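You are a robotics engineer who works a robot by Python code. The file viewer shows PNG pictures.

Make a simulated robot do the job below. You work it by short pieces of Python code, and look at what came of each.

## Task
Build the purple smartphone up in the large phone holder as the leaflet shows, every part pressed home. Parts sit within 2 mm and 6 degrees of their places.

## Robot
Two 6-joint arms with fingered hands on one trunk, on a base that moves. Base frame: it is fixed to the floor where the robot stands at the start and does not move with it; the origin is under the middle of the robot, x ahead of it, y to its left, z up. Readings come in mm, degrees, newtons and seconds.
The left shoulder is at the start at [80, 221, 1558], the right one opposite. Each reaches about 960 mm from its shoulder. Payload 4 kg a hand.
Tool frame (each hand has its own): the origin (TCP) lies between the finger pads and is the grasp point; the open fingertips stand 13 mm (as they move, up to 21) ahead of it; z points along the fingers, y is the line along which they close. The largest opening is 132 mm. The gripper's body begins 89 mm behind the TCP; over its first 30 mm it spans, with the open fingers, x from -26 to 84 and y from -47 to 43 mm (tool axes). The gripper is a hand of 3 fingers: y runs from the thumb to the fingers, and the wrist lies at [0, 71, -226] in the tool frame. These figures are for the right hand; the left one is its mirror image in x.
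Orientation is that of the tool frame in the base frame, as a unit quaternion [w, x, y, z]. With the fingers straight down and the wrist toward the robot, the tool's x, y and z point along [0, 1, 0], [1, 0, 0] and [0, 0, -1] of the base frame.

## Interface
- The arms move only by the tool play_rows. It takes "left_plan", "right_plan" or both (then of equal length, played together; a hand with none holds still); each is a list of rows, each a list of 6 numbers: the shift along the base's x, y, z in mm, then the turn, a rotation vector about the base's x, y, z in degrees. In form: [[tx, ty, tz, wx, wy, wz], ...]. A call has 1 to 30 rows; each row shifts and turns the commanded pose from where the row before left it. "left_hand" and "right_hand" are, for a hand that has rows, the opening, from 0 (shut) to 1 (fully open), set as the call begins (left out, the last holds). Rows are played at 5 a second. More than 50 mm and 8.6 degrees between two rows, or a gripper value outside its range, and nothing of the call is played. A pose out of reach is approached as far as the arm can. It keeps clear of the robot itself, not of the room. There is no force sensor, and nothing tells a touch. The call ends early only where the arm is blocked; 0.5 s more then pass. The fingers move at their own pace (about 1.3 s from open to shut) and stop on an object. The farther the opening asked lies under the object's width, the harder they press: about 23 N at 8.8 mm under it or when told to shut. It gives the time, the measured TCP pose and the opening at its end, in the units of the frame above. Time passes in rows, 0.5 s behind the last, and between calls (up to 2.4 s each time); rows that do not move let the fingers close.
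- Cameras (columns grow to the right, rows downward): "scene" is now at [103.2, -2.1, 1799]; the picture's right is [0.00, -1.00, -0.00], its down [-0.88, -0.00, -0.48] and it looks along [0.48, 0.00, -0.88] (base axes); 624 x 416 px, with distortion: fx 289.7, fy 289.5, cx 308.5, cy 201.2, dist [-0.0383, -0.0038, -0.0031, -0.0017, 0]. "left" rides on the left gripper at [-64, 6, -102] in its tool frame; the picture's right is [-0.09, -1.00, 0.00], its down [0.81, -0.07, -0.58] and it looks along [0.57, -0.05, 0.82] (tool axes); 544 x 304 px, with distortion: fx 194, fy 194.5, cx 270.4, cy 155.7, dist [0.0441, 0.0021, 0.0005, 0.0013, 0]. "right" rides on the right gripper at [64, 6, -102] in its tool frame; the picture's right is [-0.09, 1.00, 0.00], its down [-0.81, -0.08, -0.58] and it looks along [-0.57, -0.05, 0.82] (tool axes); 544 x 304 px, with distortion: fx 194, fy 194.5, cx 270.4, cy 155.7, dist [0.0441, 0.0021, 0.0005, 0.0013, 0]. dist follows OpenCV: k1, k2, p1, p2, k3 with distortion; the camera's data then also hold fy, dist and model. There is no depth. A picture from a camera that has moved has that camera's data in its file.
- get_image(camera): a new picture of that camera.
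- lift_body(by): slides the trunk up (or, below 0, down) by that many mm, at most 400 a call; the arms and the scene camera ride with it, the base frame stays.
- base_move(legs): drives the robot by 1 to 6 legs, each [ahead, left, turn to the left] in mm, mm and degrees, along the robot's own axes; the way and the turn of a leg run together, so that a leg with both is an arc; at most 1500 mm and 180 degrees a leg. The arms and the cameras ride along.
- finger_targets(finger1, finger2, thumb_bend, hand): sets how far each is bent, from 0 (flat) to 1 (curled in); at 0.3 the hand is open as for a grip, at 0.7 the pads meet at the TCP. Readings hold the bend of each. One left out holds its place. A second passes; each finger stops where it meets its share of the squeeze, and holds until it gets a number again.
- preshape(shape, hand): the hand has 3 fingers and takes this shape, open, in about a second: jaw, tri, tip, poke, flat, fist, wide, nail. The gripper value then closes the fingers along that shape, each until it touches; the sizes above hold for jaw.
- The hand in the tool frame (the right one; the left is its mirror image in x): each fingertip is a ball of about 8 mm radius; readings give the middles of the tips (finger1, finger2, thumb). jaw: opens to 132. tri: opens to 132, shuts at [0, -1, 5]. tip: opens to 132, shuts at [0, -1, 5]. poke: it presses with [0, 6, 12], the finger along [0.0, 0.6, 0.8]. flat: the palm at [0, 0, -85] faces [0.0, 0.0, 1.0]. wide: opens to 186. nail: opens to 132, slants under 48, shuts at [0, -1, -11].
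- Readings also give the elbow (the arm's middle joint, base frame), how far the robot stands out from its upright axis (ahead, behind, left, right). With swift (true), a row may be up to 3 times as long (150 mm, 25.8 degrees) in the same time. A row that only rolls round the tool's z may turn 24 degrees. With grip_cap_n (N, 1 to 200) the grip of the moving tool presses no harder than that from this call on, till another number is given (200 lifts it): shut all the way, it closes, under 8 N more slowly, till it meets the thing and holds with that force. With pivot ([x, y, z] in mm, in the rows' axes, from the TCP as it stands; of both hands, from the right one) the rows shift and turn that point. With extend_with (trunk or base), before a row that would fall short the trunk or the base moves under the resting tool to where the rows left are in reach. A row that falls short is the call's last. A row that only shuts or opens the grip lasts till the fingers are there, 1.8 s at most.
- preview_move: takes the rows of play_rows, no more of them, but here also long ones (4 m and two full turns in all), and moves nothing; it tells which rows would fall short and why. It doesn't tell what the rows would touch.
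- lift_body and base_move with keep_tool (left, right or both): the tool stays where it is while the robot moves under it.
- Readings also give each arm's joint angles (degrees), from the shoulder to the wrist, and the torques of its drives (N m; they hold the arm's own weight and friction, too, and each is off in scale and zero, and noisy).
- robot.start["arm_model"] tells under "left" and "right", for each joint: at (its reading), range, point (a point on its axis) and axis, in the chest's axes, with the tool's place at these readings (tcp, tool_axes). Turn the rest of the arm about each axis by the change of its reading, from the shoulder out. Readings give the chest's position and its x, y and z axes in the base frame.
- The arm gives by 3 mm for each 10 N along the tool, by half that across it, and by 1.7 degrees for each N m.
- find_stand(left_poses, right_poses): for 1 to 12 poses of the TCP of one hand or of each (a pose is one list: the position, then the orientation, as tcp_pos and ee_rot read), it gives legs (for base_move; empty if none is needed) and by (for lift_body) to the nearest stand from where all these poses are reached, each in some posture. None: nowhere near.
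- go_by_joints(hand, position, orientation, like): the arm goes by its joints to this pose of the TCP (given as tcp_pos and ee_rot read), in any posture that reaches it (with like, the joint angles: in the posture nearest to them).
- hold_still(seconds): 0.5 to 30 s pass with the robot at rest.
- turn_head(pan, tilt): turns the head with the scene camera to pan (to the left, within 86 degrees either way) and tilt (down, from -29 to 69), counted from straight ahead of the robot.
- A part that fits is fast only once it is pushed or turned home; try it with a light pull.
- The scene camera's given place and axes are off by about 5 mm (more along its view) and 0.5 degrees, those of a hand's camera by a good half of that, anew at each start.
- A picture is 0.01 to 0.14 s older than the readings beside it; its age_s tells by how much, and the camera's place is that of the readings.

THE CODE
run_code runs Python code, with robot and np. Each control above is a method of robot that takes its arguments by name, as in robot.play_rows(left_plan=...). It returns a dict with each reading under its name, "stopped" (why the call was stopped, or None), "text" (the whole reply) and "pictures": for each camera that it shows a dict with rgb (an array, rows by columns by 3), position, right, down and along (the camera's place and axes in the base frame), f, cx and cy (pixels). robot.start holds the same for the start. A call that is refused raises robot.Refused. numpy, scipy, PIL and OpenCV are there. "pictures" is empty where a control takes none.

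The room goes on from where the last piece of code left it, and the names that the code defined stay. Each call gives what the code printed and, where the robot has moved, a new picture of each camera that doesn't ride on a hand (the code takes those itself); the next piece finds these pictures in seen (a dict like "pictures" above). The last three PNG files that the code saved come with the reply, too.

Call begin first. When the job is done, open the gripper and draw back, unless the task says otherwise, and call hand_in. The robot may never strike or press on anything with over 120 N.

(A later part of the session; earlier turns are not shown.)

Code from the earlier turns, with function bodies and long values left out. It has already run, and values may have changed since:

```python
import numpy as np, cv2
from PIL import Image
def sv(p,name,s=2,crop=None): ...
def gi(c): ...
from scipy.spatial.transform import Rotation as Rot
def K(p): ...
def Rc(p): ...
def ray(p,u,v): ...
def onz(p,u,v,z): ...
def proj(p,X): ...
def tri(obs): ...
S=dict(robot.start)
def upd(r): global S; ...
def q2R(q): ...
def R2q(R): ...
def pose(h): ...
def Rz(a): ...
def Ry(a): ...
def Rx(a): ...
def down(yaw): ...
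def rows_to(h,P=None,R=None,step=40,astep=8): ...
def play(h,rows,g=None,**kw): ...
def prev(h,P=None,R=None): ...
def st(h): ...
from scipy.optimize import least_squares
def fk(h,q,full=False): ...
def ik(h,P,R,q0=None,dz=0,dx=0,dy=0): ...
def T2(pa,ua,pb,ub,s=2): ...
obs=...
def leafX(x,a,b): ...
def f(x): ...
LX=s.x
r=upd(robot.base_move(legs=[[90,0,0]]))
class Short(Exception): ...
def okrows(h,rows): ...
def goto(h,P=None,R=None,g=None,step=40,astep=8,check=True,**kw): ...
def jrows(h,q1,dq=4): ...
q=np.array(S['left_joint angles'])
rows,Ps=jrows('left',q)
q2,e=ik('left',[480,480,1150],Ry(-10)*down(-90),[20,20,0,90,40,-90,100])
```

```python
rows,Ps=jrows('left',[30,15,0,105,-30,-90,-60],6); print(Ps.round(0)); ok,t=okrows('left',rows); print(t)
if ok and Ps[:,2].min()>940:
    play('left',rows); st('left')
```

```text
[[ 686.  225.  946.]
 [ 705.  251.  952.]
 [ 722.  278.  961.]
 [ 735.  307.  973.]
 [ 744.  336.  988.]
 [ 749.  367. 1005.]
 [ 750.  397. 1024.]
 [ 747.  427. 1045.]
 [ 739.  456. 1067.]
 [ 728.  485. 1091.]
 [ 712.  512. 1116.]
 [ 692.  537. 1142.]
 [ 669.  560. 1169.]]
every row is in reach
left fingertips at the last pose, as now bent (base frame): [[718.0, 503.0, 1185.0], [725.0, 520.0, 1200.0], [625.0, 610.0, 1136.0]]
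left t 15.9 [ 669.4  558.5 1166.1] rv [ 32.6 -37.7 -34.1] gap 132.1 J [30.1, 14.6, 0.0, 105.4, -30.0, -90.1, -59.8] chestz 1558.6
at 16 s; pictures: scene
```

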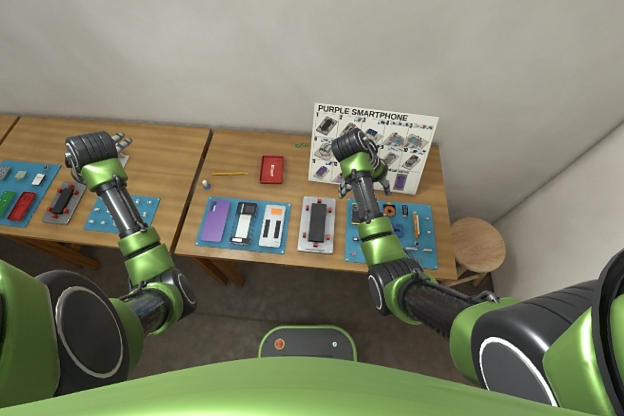

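```python
def leaf_pose(a,b,D,LX=LX):
    X,eu,ev=leafX(LX,a,b); n=np.cross(eu,ev)  # toward viewer
    if n[0]>0: n=-n
    zt=-n; xt=-ev; yt=np.cross(zt,xt)
    R=Rot.from_matrix(np.array([xt,yt,zt]).T)
    return X-R.apply([45,6,D]),R
upd(robot.preshape(shape='wide',hand='right'))
try:
    P,R=leaf_pose(.5,.45,70); print(P)
    goto('right',[680,-220,1060],R); st('right')
    goto('right',P,R); st('right')
    b1=gi('right'); sv(b1['rgb'][::-1,::-1],'r.png',2)
    P,R=leaf_pose(.3,.45,70)
    goto('right',P,R); st('right')
    b2=gi('right'); sv(b2['rgb'][::-1,::-1],'r2.png',2)
except Short as e: print(e)
```

```text
[ 819.70456013 -220.57455801 1028.15406929]
right t 19.2 [ 677.5 -219.8 1060. ] rv [-44.6 -38.6  75.1] gap 185.7 J [-16.1, -5.1, 0.0, 103.3, -60.1, -76.3, -41.0] chestz 1557.3
right t 20.7 [ 819.4 -221.8 1028.5] rv [-44.6 -38.6  75.1] gap 185.7 J [-11.2, 16.7, 0.0, 71.6, -62.0, -67.2, -34.3] chestz 1558.4
right t 21.9 [ 831.6 -134.5 1027.5] rv [-45.  -38.8  74.7] gap 185.7 J [-20.3, 23.3, 0.0, 61.5, -64.3, -73.7, -26.2] chestz 1559.0
at 22 s; pictures: scene, r.png, r2.png
```

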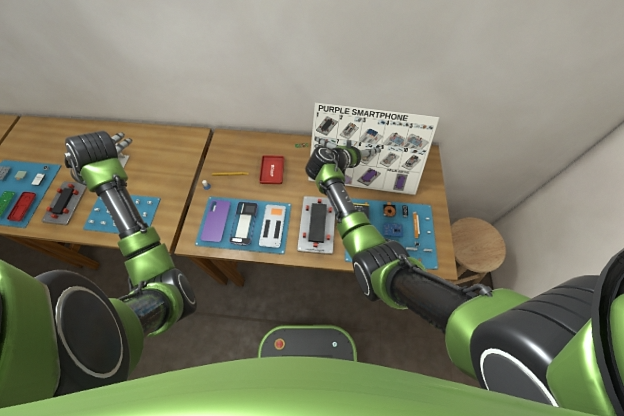

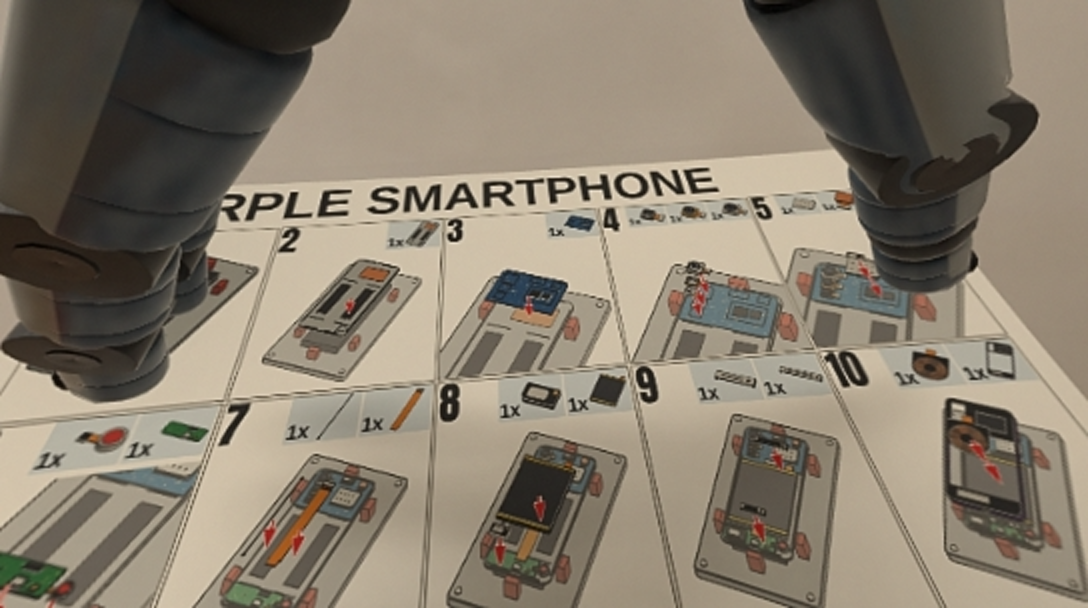

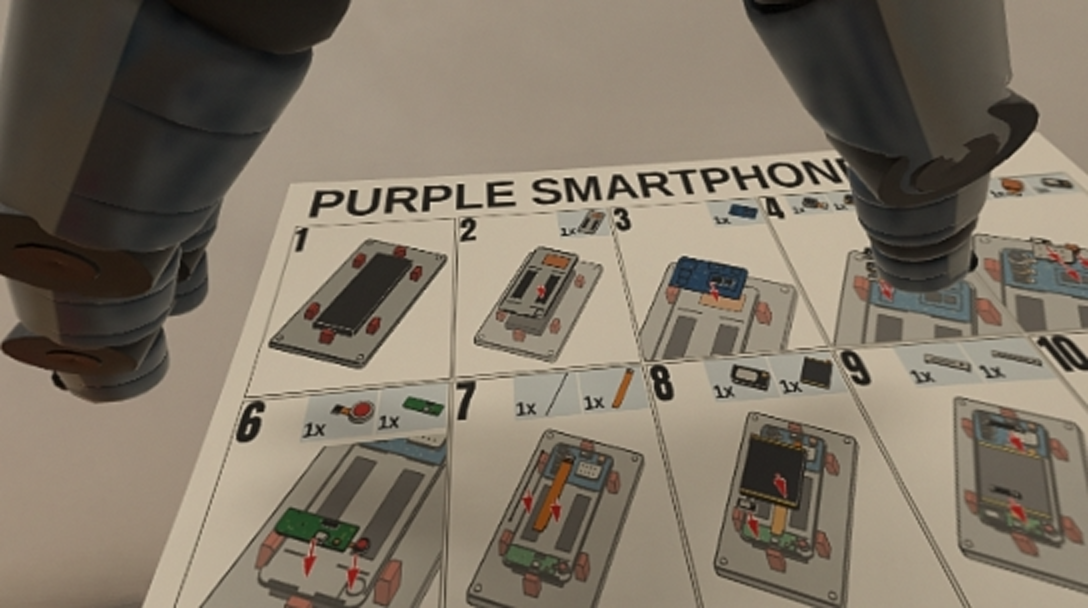

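```python
def matches(pa,pb,s=2):
    sift=cv2.SIFT_create()
    ga=cv2.resize(cv2.cvtColor(pa['rgb'],cv2.COLOR_RGB2GRAY),None,fx=s,fy=s,interpolation=cv2.INTER_CUBIC)
    gb=cv2.resize(cv2.cvtColor(pb['rgb'],cv2.COLOR_RGB2GRAY),None,fx=s,fy=s,interpolation=cv2.INTER_CUBIC)
    ka,da=sift.detectAndCompute(ga,None); kb,db=sift.detectAndCompute(gb,None)
    m=cv2.BFMatcher().knnMatch(da,db,k=2)
    o=[((np.array(ka[a.queryIdx].pt)+.5)/s-.5,(np.array(kb[a.trainIdx].pt)+.5)/s-.5) for a,b in m if a.distance<.75*b.distance]
    return [x for x in o if np.linalg.norm(x[0]-x[1])>4]
Xs=[]
for ua,ub in matches(b1,b2):
    X,e=tri([(b1,*ua),(b2,*ub)])
    if e[0]<1.2: Xs.append(X)
Xs=np.array(Xs); o,eu,ev=leafX(LX,0,0); n=np.cross(eu,ev); print(n)
L=np.stack([(Xs-o)@eu,(Xs-o)@ev,(Xs-o)@n],1); L=L[np.abs(L[:,2])<30]
print(len(L),np.percentile(L[:,2],[5,25,50,75,95]))
A=np.c_[np.ones(len(L)),L[:,:2]]; c=least_squares(lambda c:A@c-L[:,2],[0,0,0],loss='soft_l1').x; print(c,L.min(0),L.max(0))
```

```text
[-0.80655841  0.11750336  0.57935869]
290 [14.12233439 16.14182556 19.1758849  23.62048298 28.90771868]
[ 4.04689992 -0.0054188   0.09881638] [ 39.38347882 110.19672121 -23.10109638] [377.33029874 337.21237545  29.98022191]
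at 22 s; pictures: none, as the robot has not moved
```

```python
good=Xs[np.abs((Xs-o)@n-(c[0]+c[1]*((Xs-o)@eu)+c[2]*((Xs-o)@ev)))<3]
obs2=obs+[(b2,(0,1),(543.5-291/2,303.5-183/2))]
def f(x):
    o,eu,ev=leafX(x,0,0); n=np.cross(eu,ev)
    return np.concatenate([(proj(pp,leafX(x,*ab)[0])[0]-np.array(uv)+.4)*.5 for pp,ab,uv in obs2]+[(good-o)@n*.2])
s=least_squares(f,LX); LX2=s.x; print(LX2,np.degrees(LX2[3:5]),s.fun[:14].round(1),np.std(s.fun[14:])*5)
def ortho_plane(p,O,eu,ev,w,h,res):
    uu,vv=np.meshgrid((np.arange(int(w*res))+.5)/res,(np.arange(int(h*res))+.5)/res)
    X=O+uu[...,None]*eu+vv[...,None]*ev
    uv=proj(p,X.reshape(-1,3)).reshape(uu.shape+(2,)).astype(np.float32)
    return cv2.remap(p['rgb'],uv[...,0],uv[...,1],cv2.INTER_CUBIC)
def leaf_img(p,a,b,w=110,h=110,res=8):
    X,eu,ev=leafX(LX2,a,b)
    return ortho_plane(p,X-eu*w/2+ev*h/2,eu,-ev,w,h,res)
LP={}
def leaf_shot(name,a,b,D=25):
    P,R=leaf_pose(a,b,D,LX2); goto('right',P,R,step=30); robot.hold_still(seconds=.5)
    LP[name]=(gi('right'),a,b); return LP[name]
try:
    for nm,a in(('2',.3),('3',.5),('4',.69),('5',.88)):
        leaf_shot(nm,a,.72); st('right')
except Short as e: print(e)
Image.fromarray(np.hstack([leaf_img(*LP[k]) for k in '23'])).save('a.png')
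Image.fromarray(np.hstack([leaf_img(*LP[k]) for k in '45'])).save('b.png')
sv(LP['5'][0]['rgb'][::-1,::-1],'r.png',2)
```

```text
[ 8.03024314e+02 -4.65518699e+00  8.46280196e+02 -1.40887428e-01
  5.17772596e-01  4.13901238e+02  2.97018909e+02] [-8.072255  29.6661845] [ 1.   0.2  0.8 -0.1  0.9 -0.1  1.2 -0.5  1.   0.3 -0.4 -0.2  0.7 -0.2] 0.6297344585857813
right t 23.1 [ 891.9 -148.9 1083.9] rv [-49.5 -42.9  74.1] gap 185.7 J [-17.3, 29.9, 0.0, 57.1, -67.6, -69.5, -25.3] chestz 1559.0
right t 24.8 [ 879.2 -231.  1084. ] rv [-49.1 -43.   73.6] gap 185.7 J [-9.3, 24.0, 0.0, 66.9, -64.4, -64.1, -32.5] chestz 1558.3
right t 26.3 [ 866.9 -310.  1082.6] rv [-49.  -43.   73.5] gap 185.7 J [-0.8, 20.5, 0.0, 71.9, -61.2, -57.3, -38.5] chestz 1558.3
right t 28.0 [ 856.3 -385.6 1085.2] rv [-49.5 -42.6  73.8] gap 185.7 J [7.7, 19.5, 0.0, 73.4, -57.9, -50.1, -44.3] chestz 1558.3
at 29 s; pictures: scene, a.png, b.png, r.png
```

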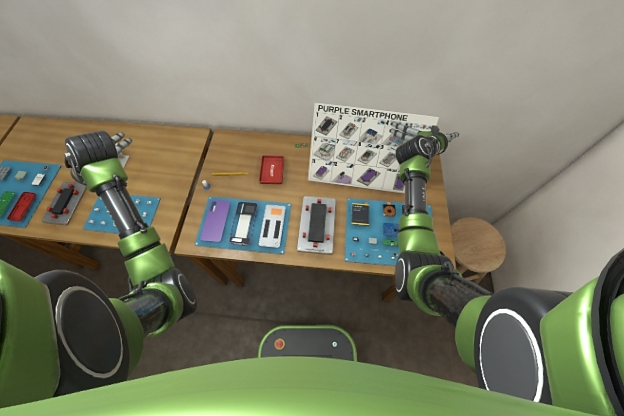

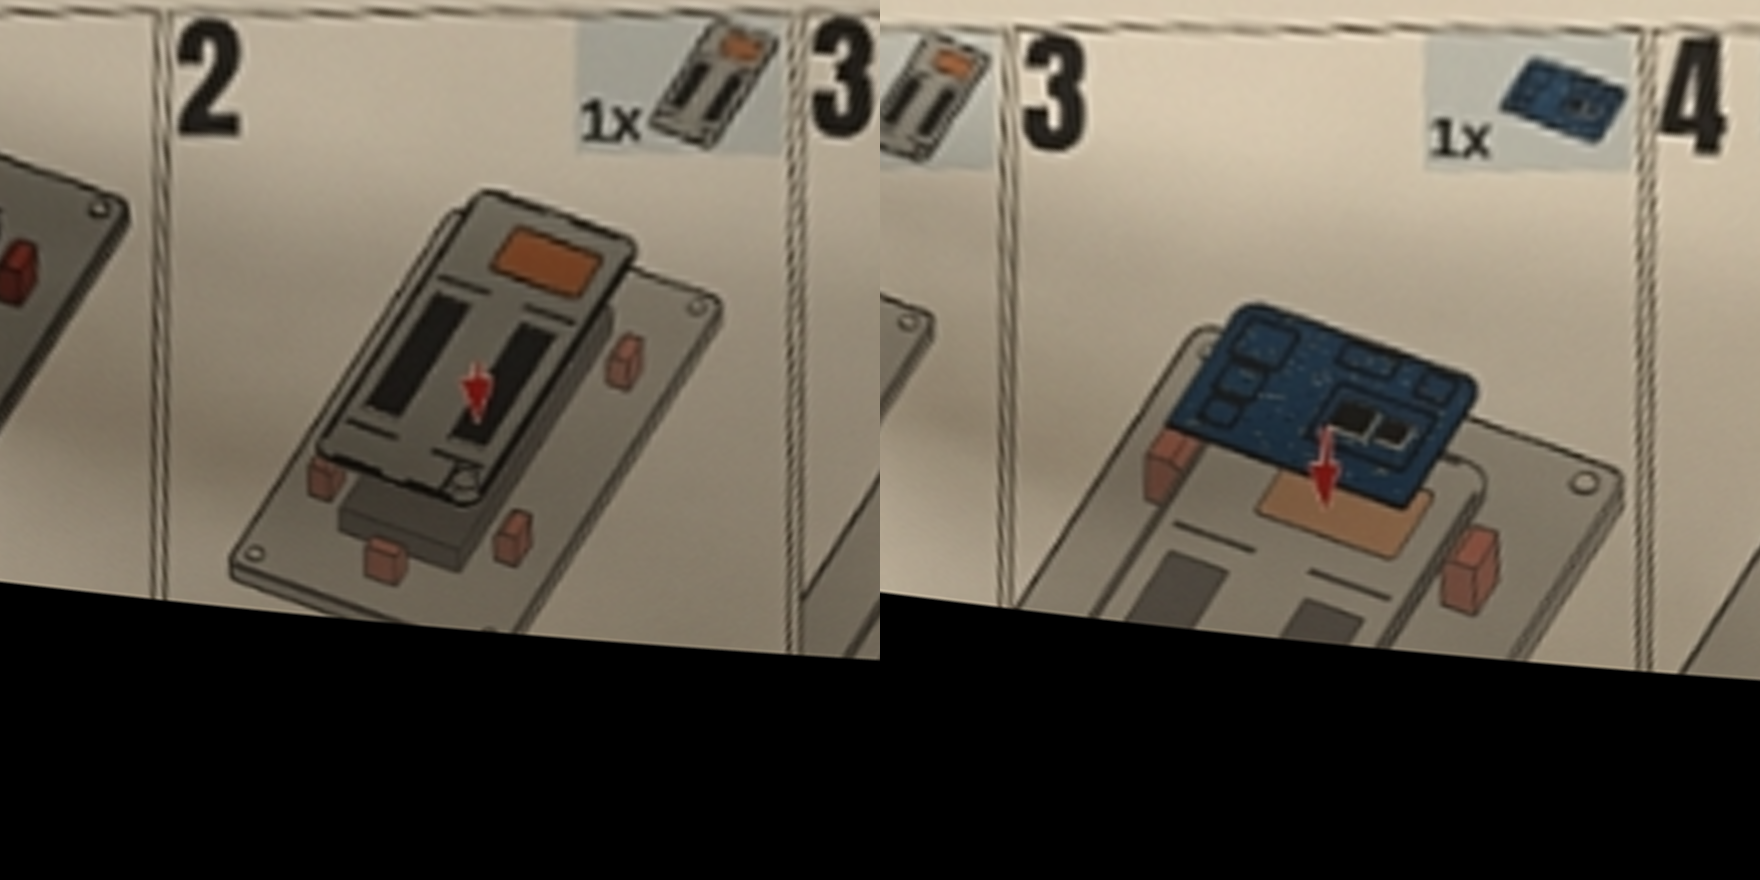

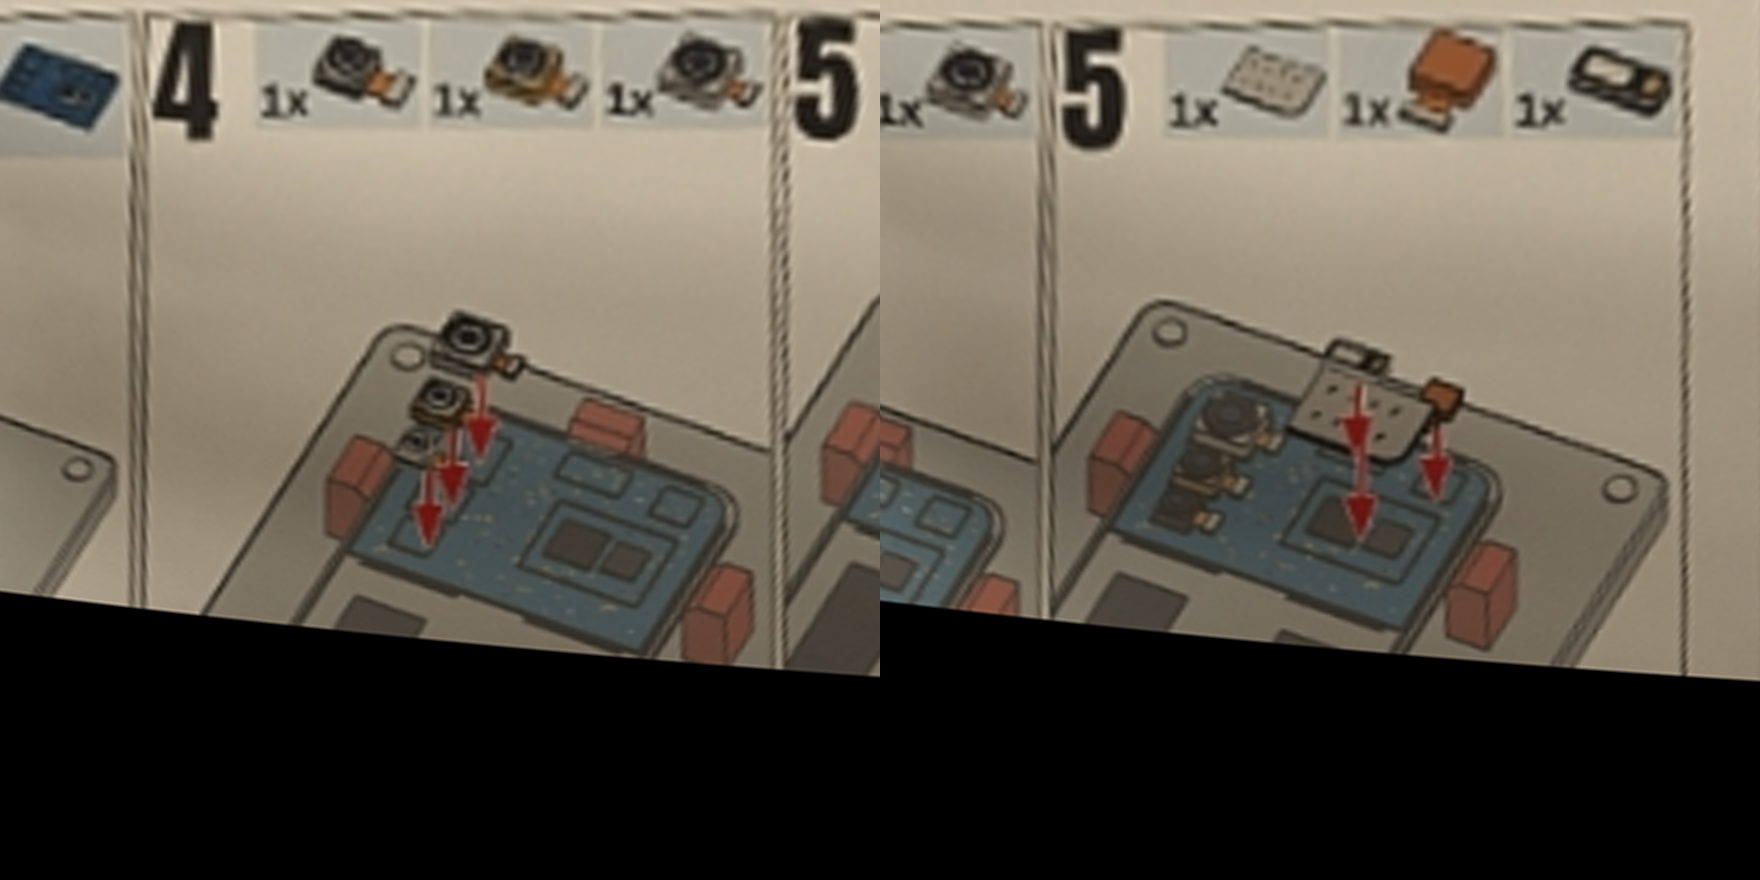

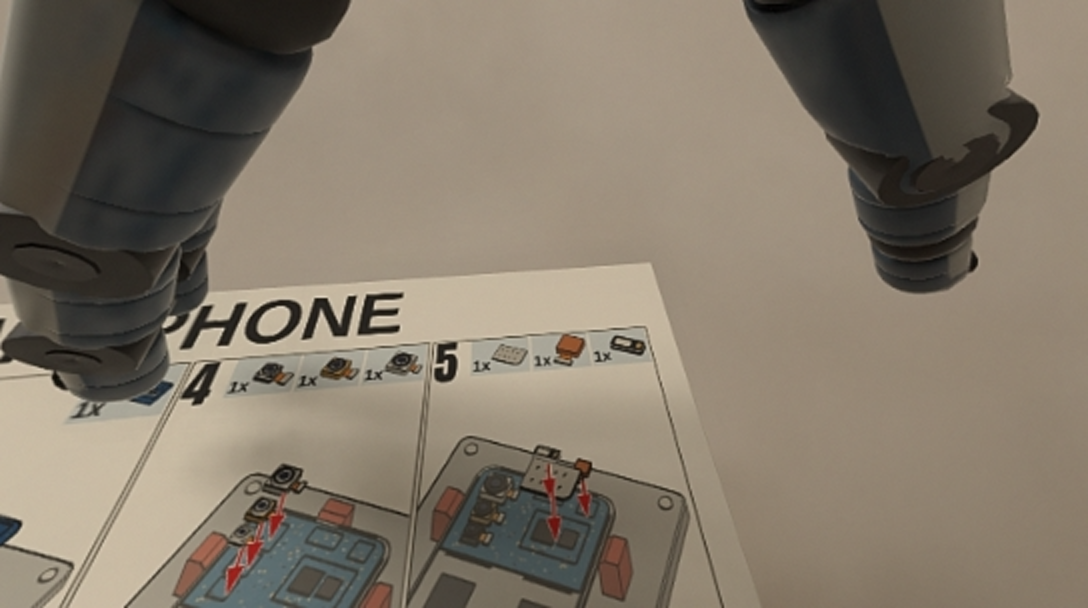

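```python
try:
    for nm,a in(('10',.88),('9',.69),('8',.5),('7',.31),('6',.12)):
        p_,a_,b_=leaf_shot(nm,a,.385,20); LP[nm]=(p_,a,.45)
except Short as e: print(e)
Image.fromarray(np.hstack([leaf_img(*LP[k],w=95,h=100,res=9) for k in ('6','7')])).save('a.png')
Image.fromarray(np.hstack([leaf_img(*LP[k],w=95,h=100,res=9) for k in ('8','9')])).save('b.png')
Image.fromarray(np.hstack([leaf_img(*LP[k],w=95,h=100,res=9) for k in ('10',)])).save('c.png')
```

```text
at 38 s; pictures: scene, a.png, b.png, c.png
```

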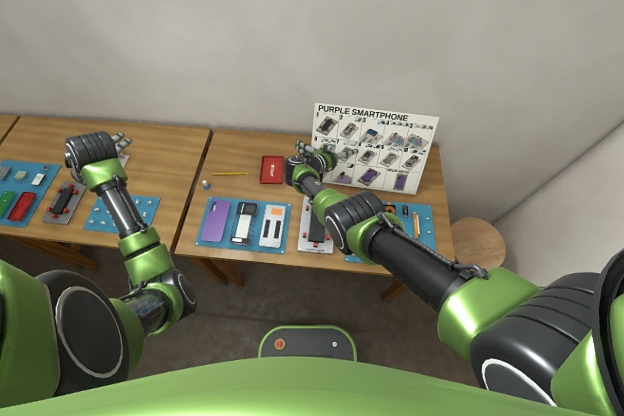

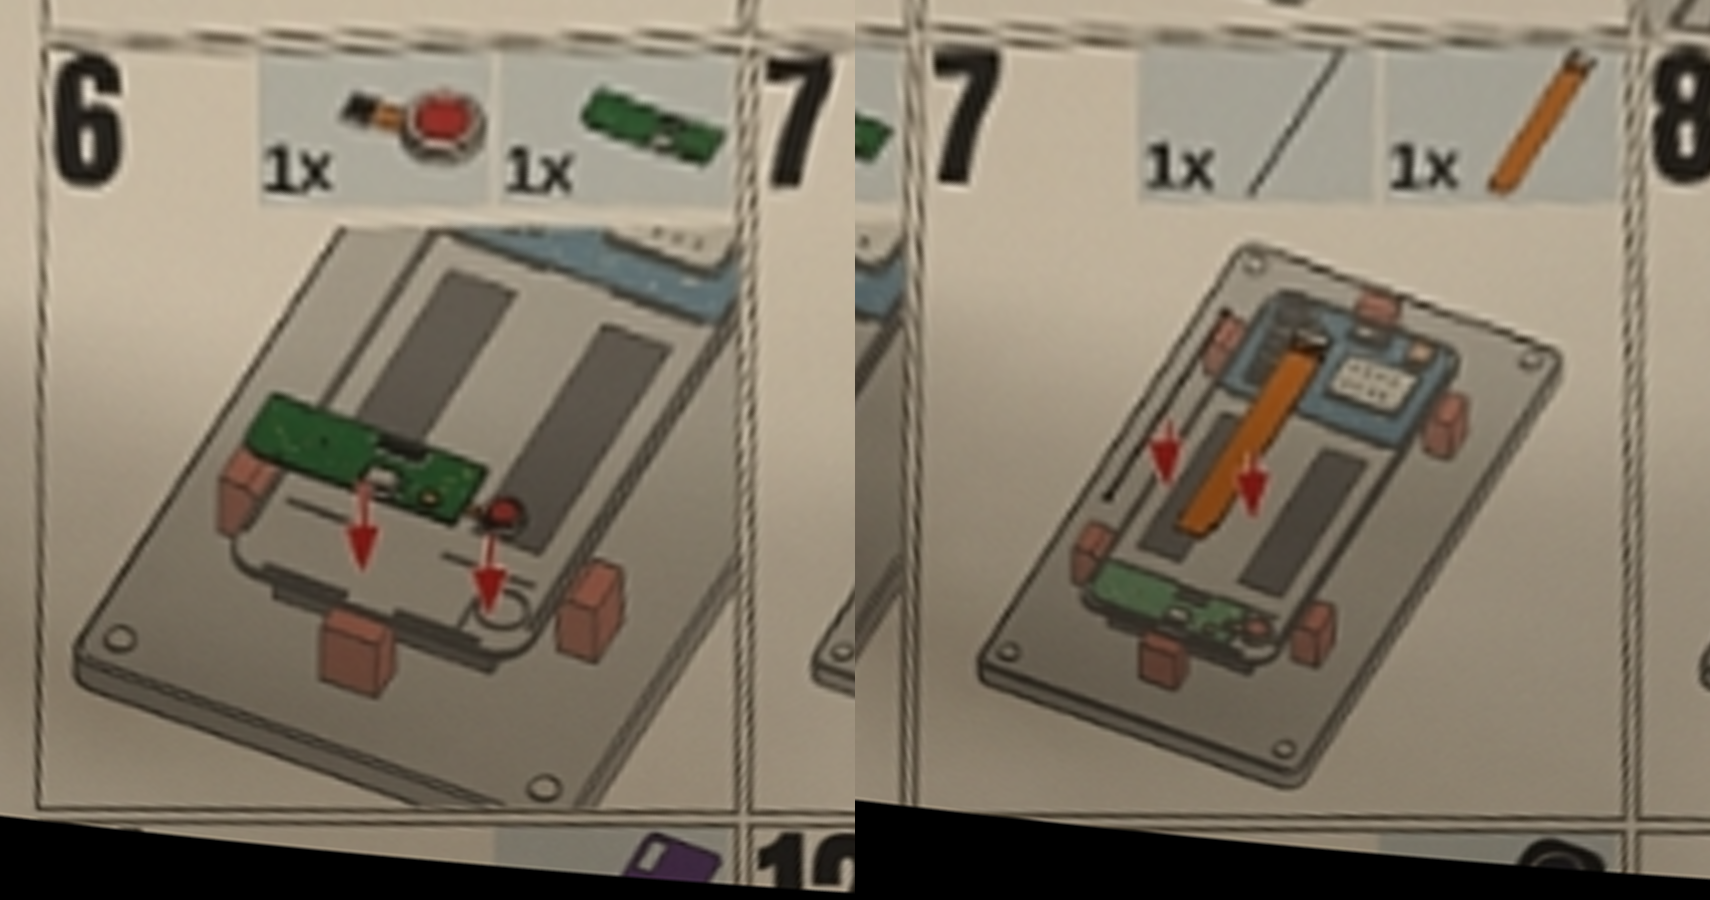

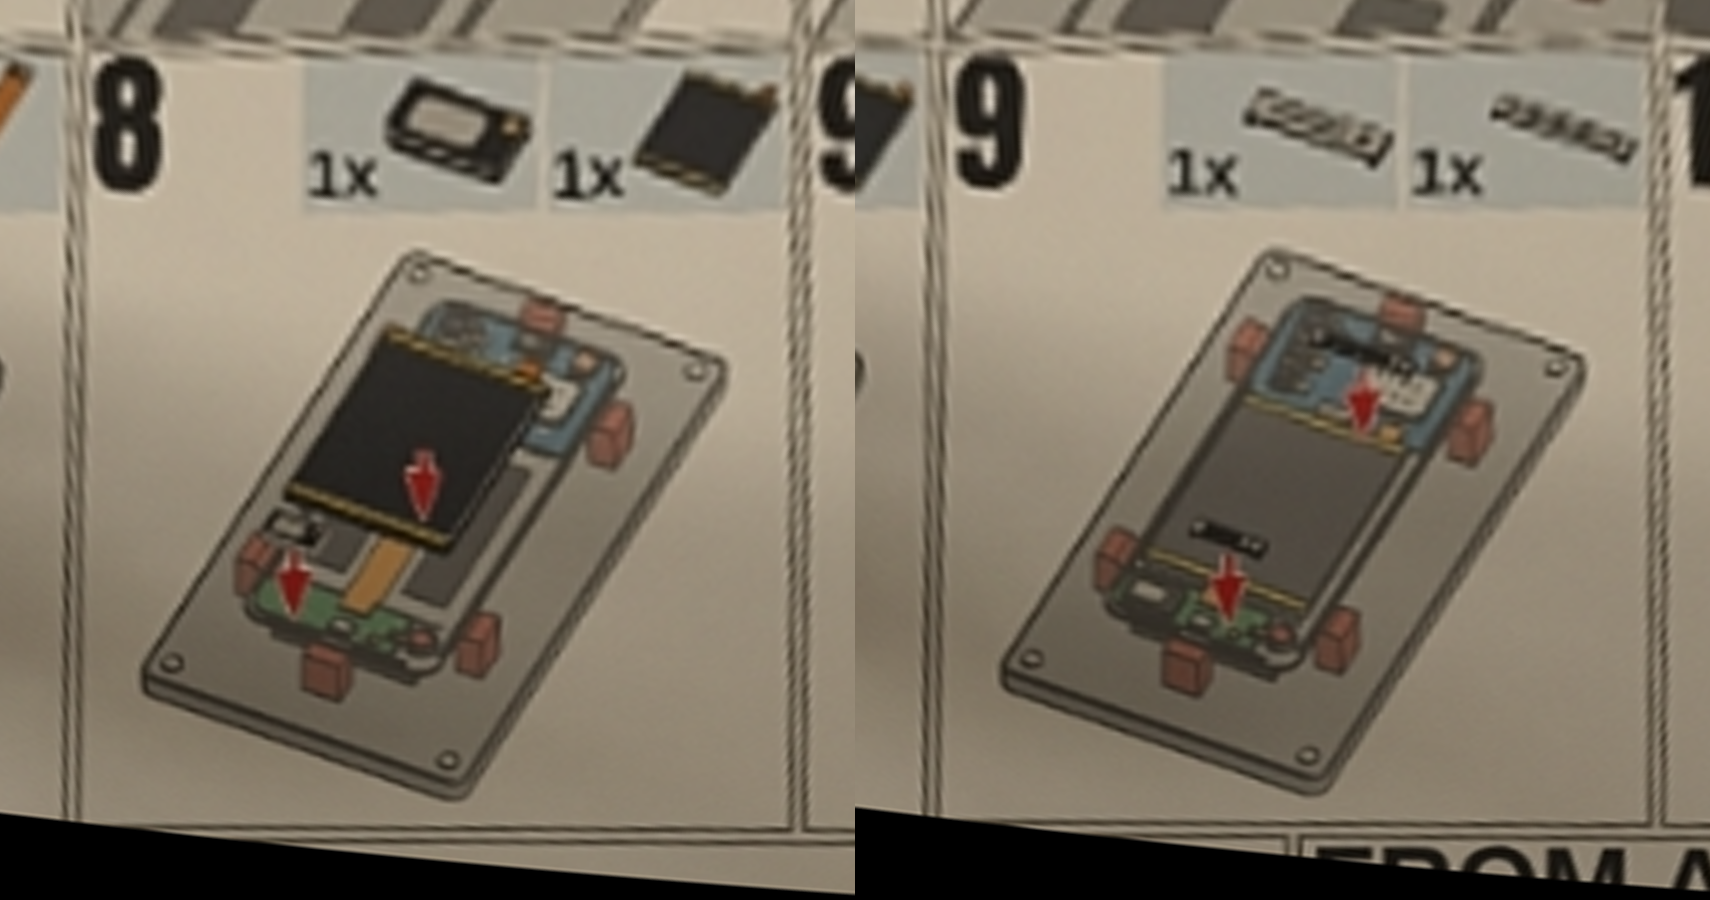

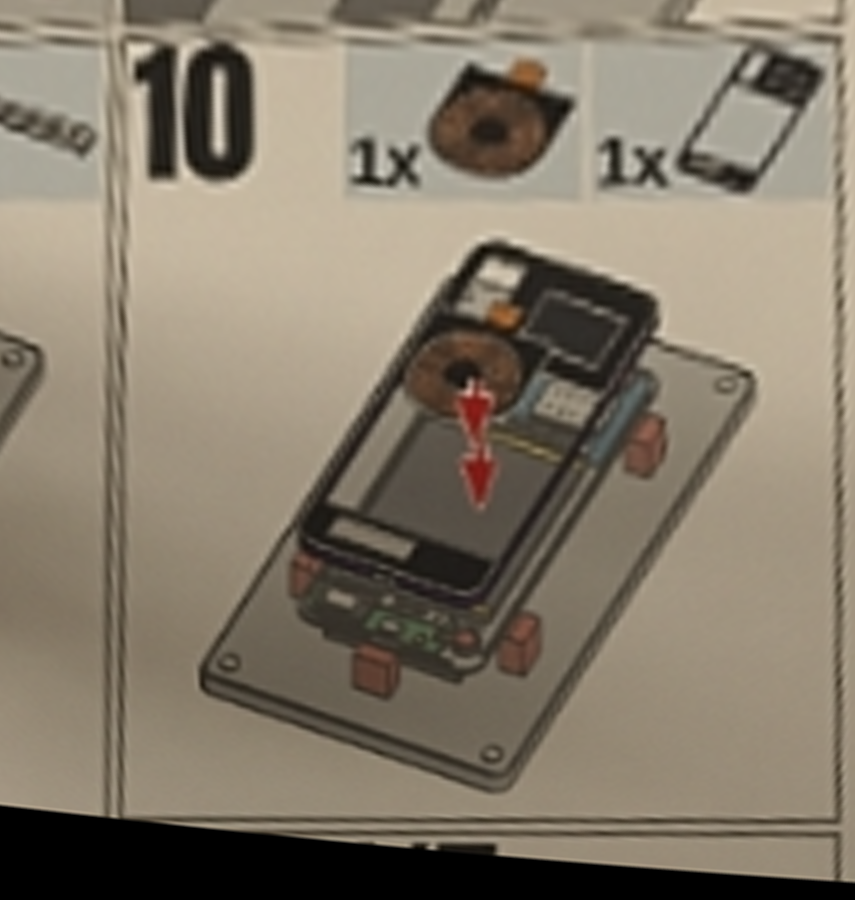

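```python
try:
    for nm,a in(('11',.12),('12',.31),('F',.55),('A',.82)):
        p_,a_,b_=leaf_shot(nm,a,.15,28); LP[nm]=(p_,a,.17)
    st('right')
except Short as e: print(e)
Image.fromarray(np.hstack([leaf_img(*LP[k],w=95,h=100,res=9) for k in ('11','12')])).save('a.png')
Image.fromarray(np.hstack([leaf_img(*LP[k],w=95,h=100,res=9) for k in ('F','A')])).save('b.png')
```

```text
right hand would fall short: row 2, 3 (row 2: the arm is stretched; short by 12.0 mm and 0.0 degrees; the last pose is in reach with the trunk moved by -100.0 mm; with extend_with the robot looks for a place from which the rows are in reach)
right fingertips at the last pose, as now bent (base frame): [[811.0, 41.0, 935.0], [823.0, 40.0, 956.0], [787.0, -162.0, 947.0]]
Traceback (most recent call last):
  File "code18", line 7, in <module>
    Image.fromarray(np.hstack([leaf_img(*LP[k],w=95,h=100,res=9) for k in ('11','12')])).save('a.png')
                                         ~~^^^
KeyError: '11'
at 38 s; pictures: scene
```

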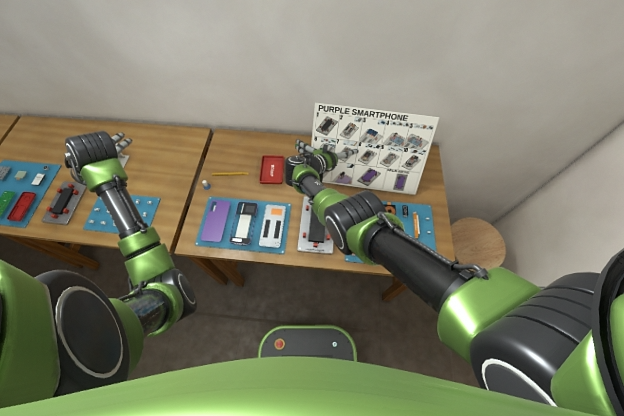

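```python
P,R=leaf_pose(.2,.45,70,LX2); goto('right',P,R)
upd(robot.lift_body(by=-70)); st('right'); st('left')
try:
    for nm,a in(('11',.12),('12',.31),('F',.55),('A',.82)):
        p_,a_,b_=leaf_shot(nm,a,.15,28); LP[nm]=(p_,a,.17)
    st('right')
    Image.fromarray(np.hstack([leaf_img(*LP[k],w=95,h=100,res=9) for k in ('11','12')])).save('a.png')
    Image.fromarray(np.hstack([leaf_img(*LP[k],w=95,h=100,res=9) for k in ('F','A')])).save('b.png')
except Short as e: print(e)
```

```text
right t 40.9 [816.8 -97.  968. ] rv [-49.  -42.9  73.6] gap 185.7 J [-25.5, 21.7, 0.0, 62.8, -68.1, -76.4, -19.6] chestz 1488.1
left t 40.9 [ 669.   556.8 1097. ] rv [ 32.6 -37.7 -34.1] gap 132.1 J [30.1, 14.6, 0.0, 105.6, -30.0, -90.2, -59.9] chestz 1488.1
right t 47.5 [ 774.1 -349.2  938.3] rv [-49.7 -42.6  73.5] gap 185.7 J [4.2, 6.9, 0.0, 77.4, -65.7, -49.4, -32.0] chestz 1488.7
at 48 s; pictures: scene, a.png, b.png
```

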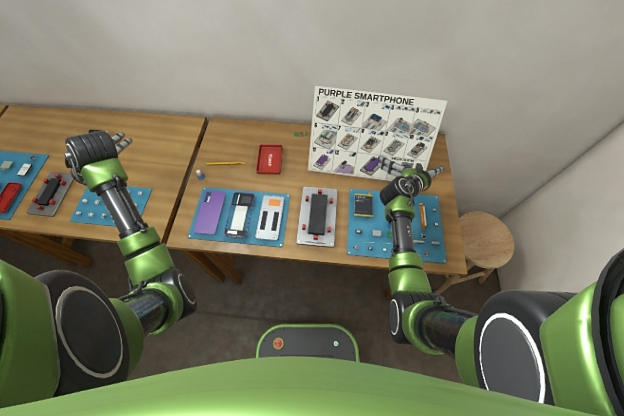

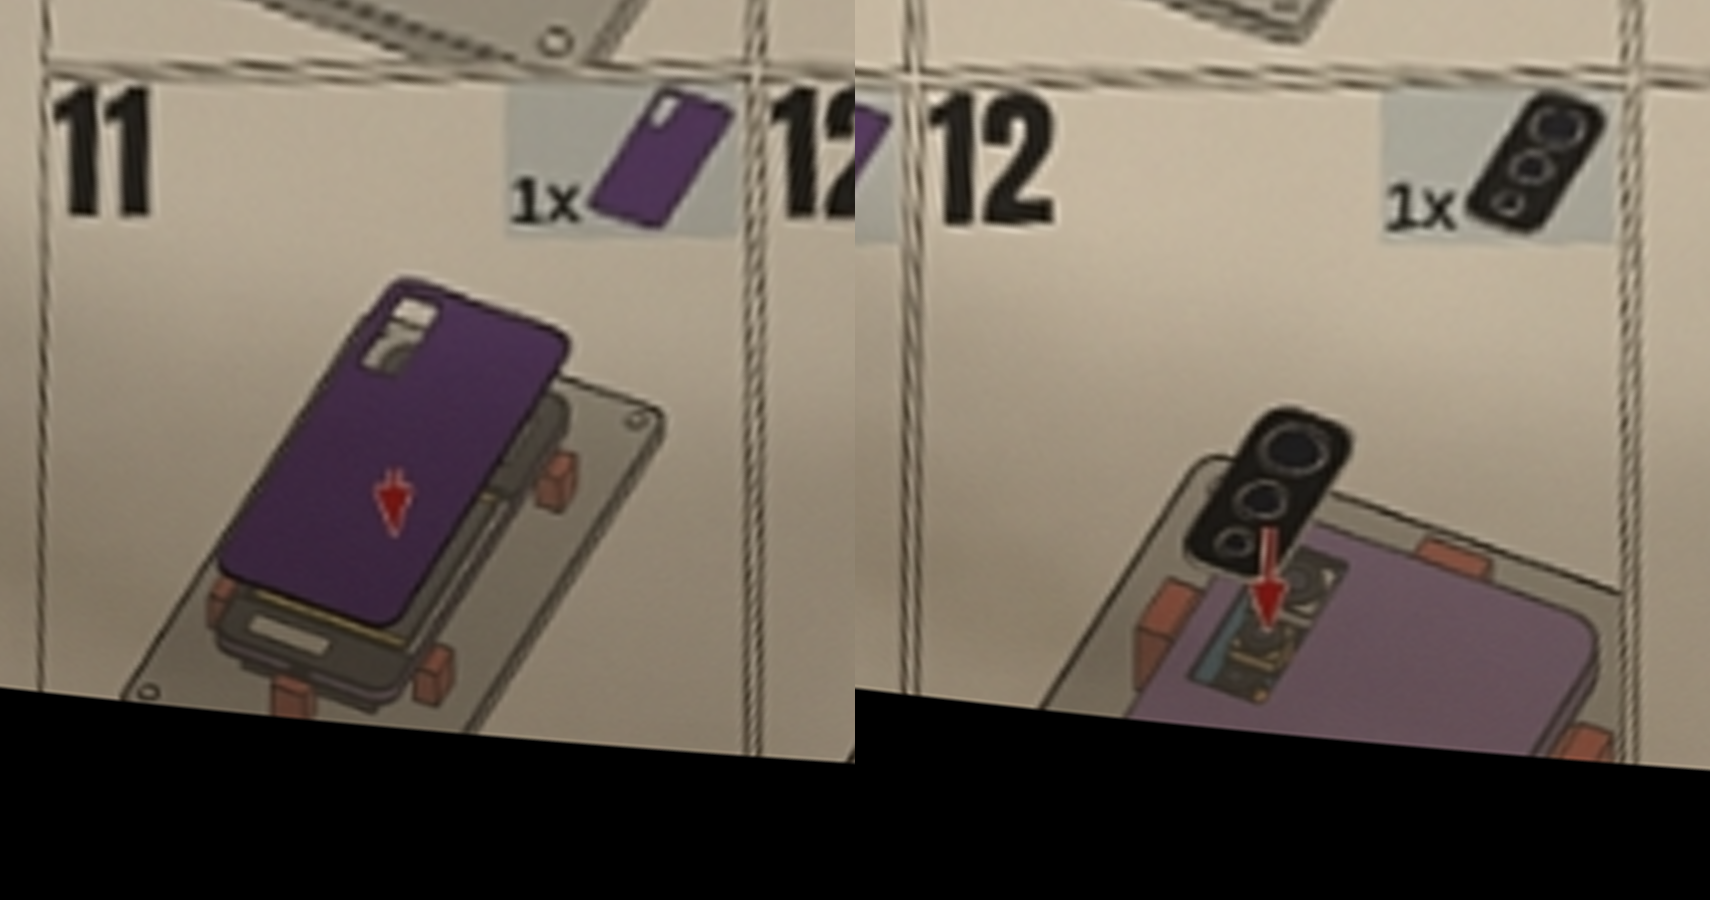

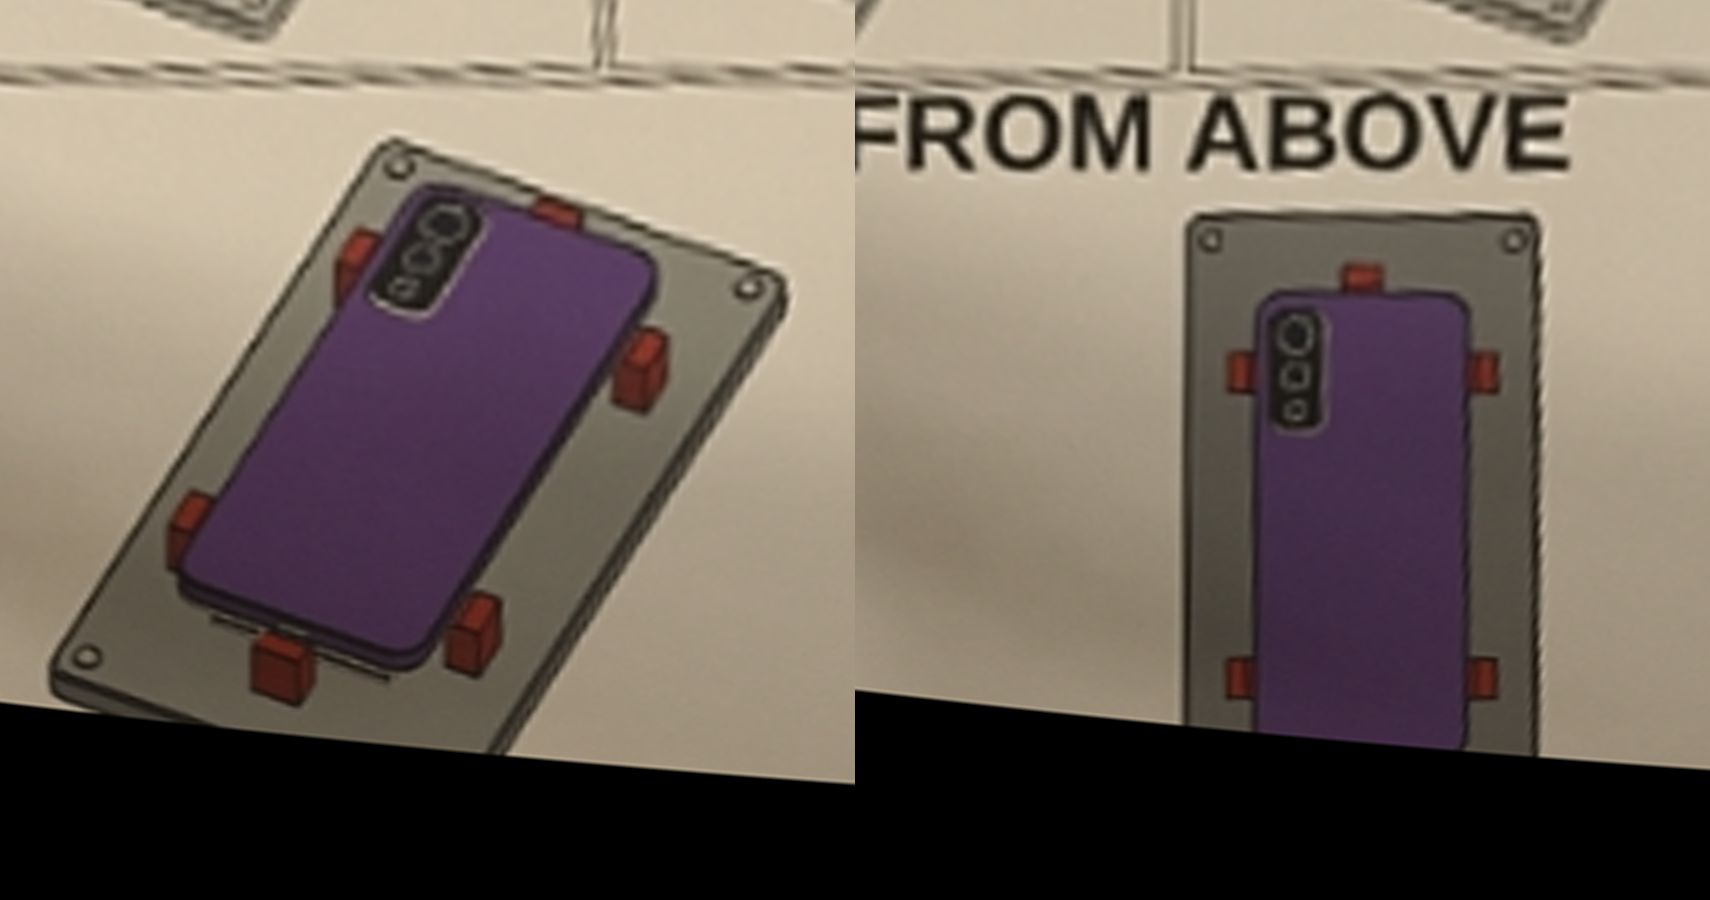

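```python
goto('right',[720,-340,1000],None); goto('right',[680,-340,980],down(85)); st('right')
SV=[]
def shot(h='right',wait=.5):
    if wait: upd(robot.hold_still(seconds=wait))
    p=gi(h); P,R=pose(h); p['tcp']=P; p['R']=R; p['q']=np.array(S[h+'_joint angles']); p['tips']=np.array(S[h+'_fingertips']); p['gap']=S[h+'_finger_gap']; p['t']=S['time']
    return p
def ortho(p,cx,cy,z,w,h,res,yaw=0):
    # picture up = +x (turned by yaw), picture right = -y ; w across, h along
    ex=Rz(yaw).apply([1,0,0]); ey=Rz(yaw).apply([0,1,0])
    return ortho_plane(p,np.array([cx,cy,z])+ex*h/2+ey*w/2,-ey,-ex,w,h,res)
try:
    for P in ([680,-380,900],[680,-290,900],[690,-200,900],[620,-200,900],[610,-290,900],[600,-380,900],[530,-380,900],[540,-290,900],[550,-200,900]):
        goto('right',P,down(85)); SV.append(shot())
except Short as e: print(e)
st('right')
sv(SV[1]['rgb'][::-1,::-1],'a.png',3);sv(SV[4]['rgb'][::-1,::-1],'b.png',3);sv(SV[7]['rgb'][::-1,::-1],'c.png',3)
```

```text
right t 52.1 [ 679.4 -341.1  980.2] rv [ 0.1  0.1 85.1] gap 185.7 J [5.6, 22.0, 0.0, 83.0, -40.8, -101.1, -100.3] chestz 1488.2
right t 66.6 [ 549.3 -199.7  899.4] rv [-0.2 -0.2 84.8] gap 185.7 J [-13.2, 1.8, 0.0, 96.3, -39.8, -107.7, -80.7] chestz 1488.5
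at 67 s; pictures: scene, a.png, b.png, c.png
```

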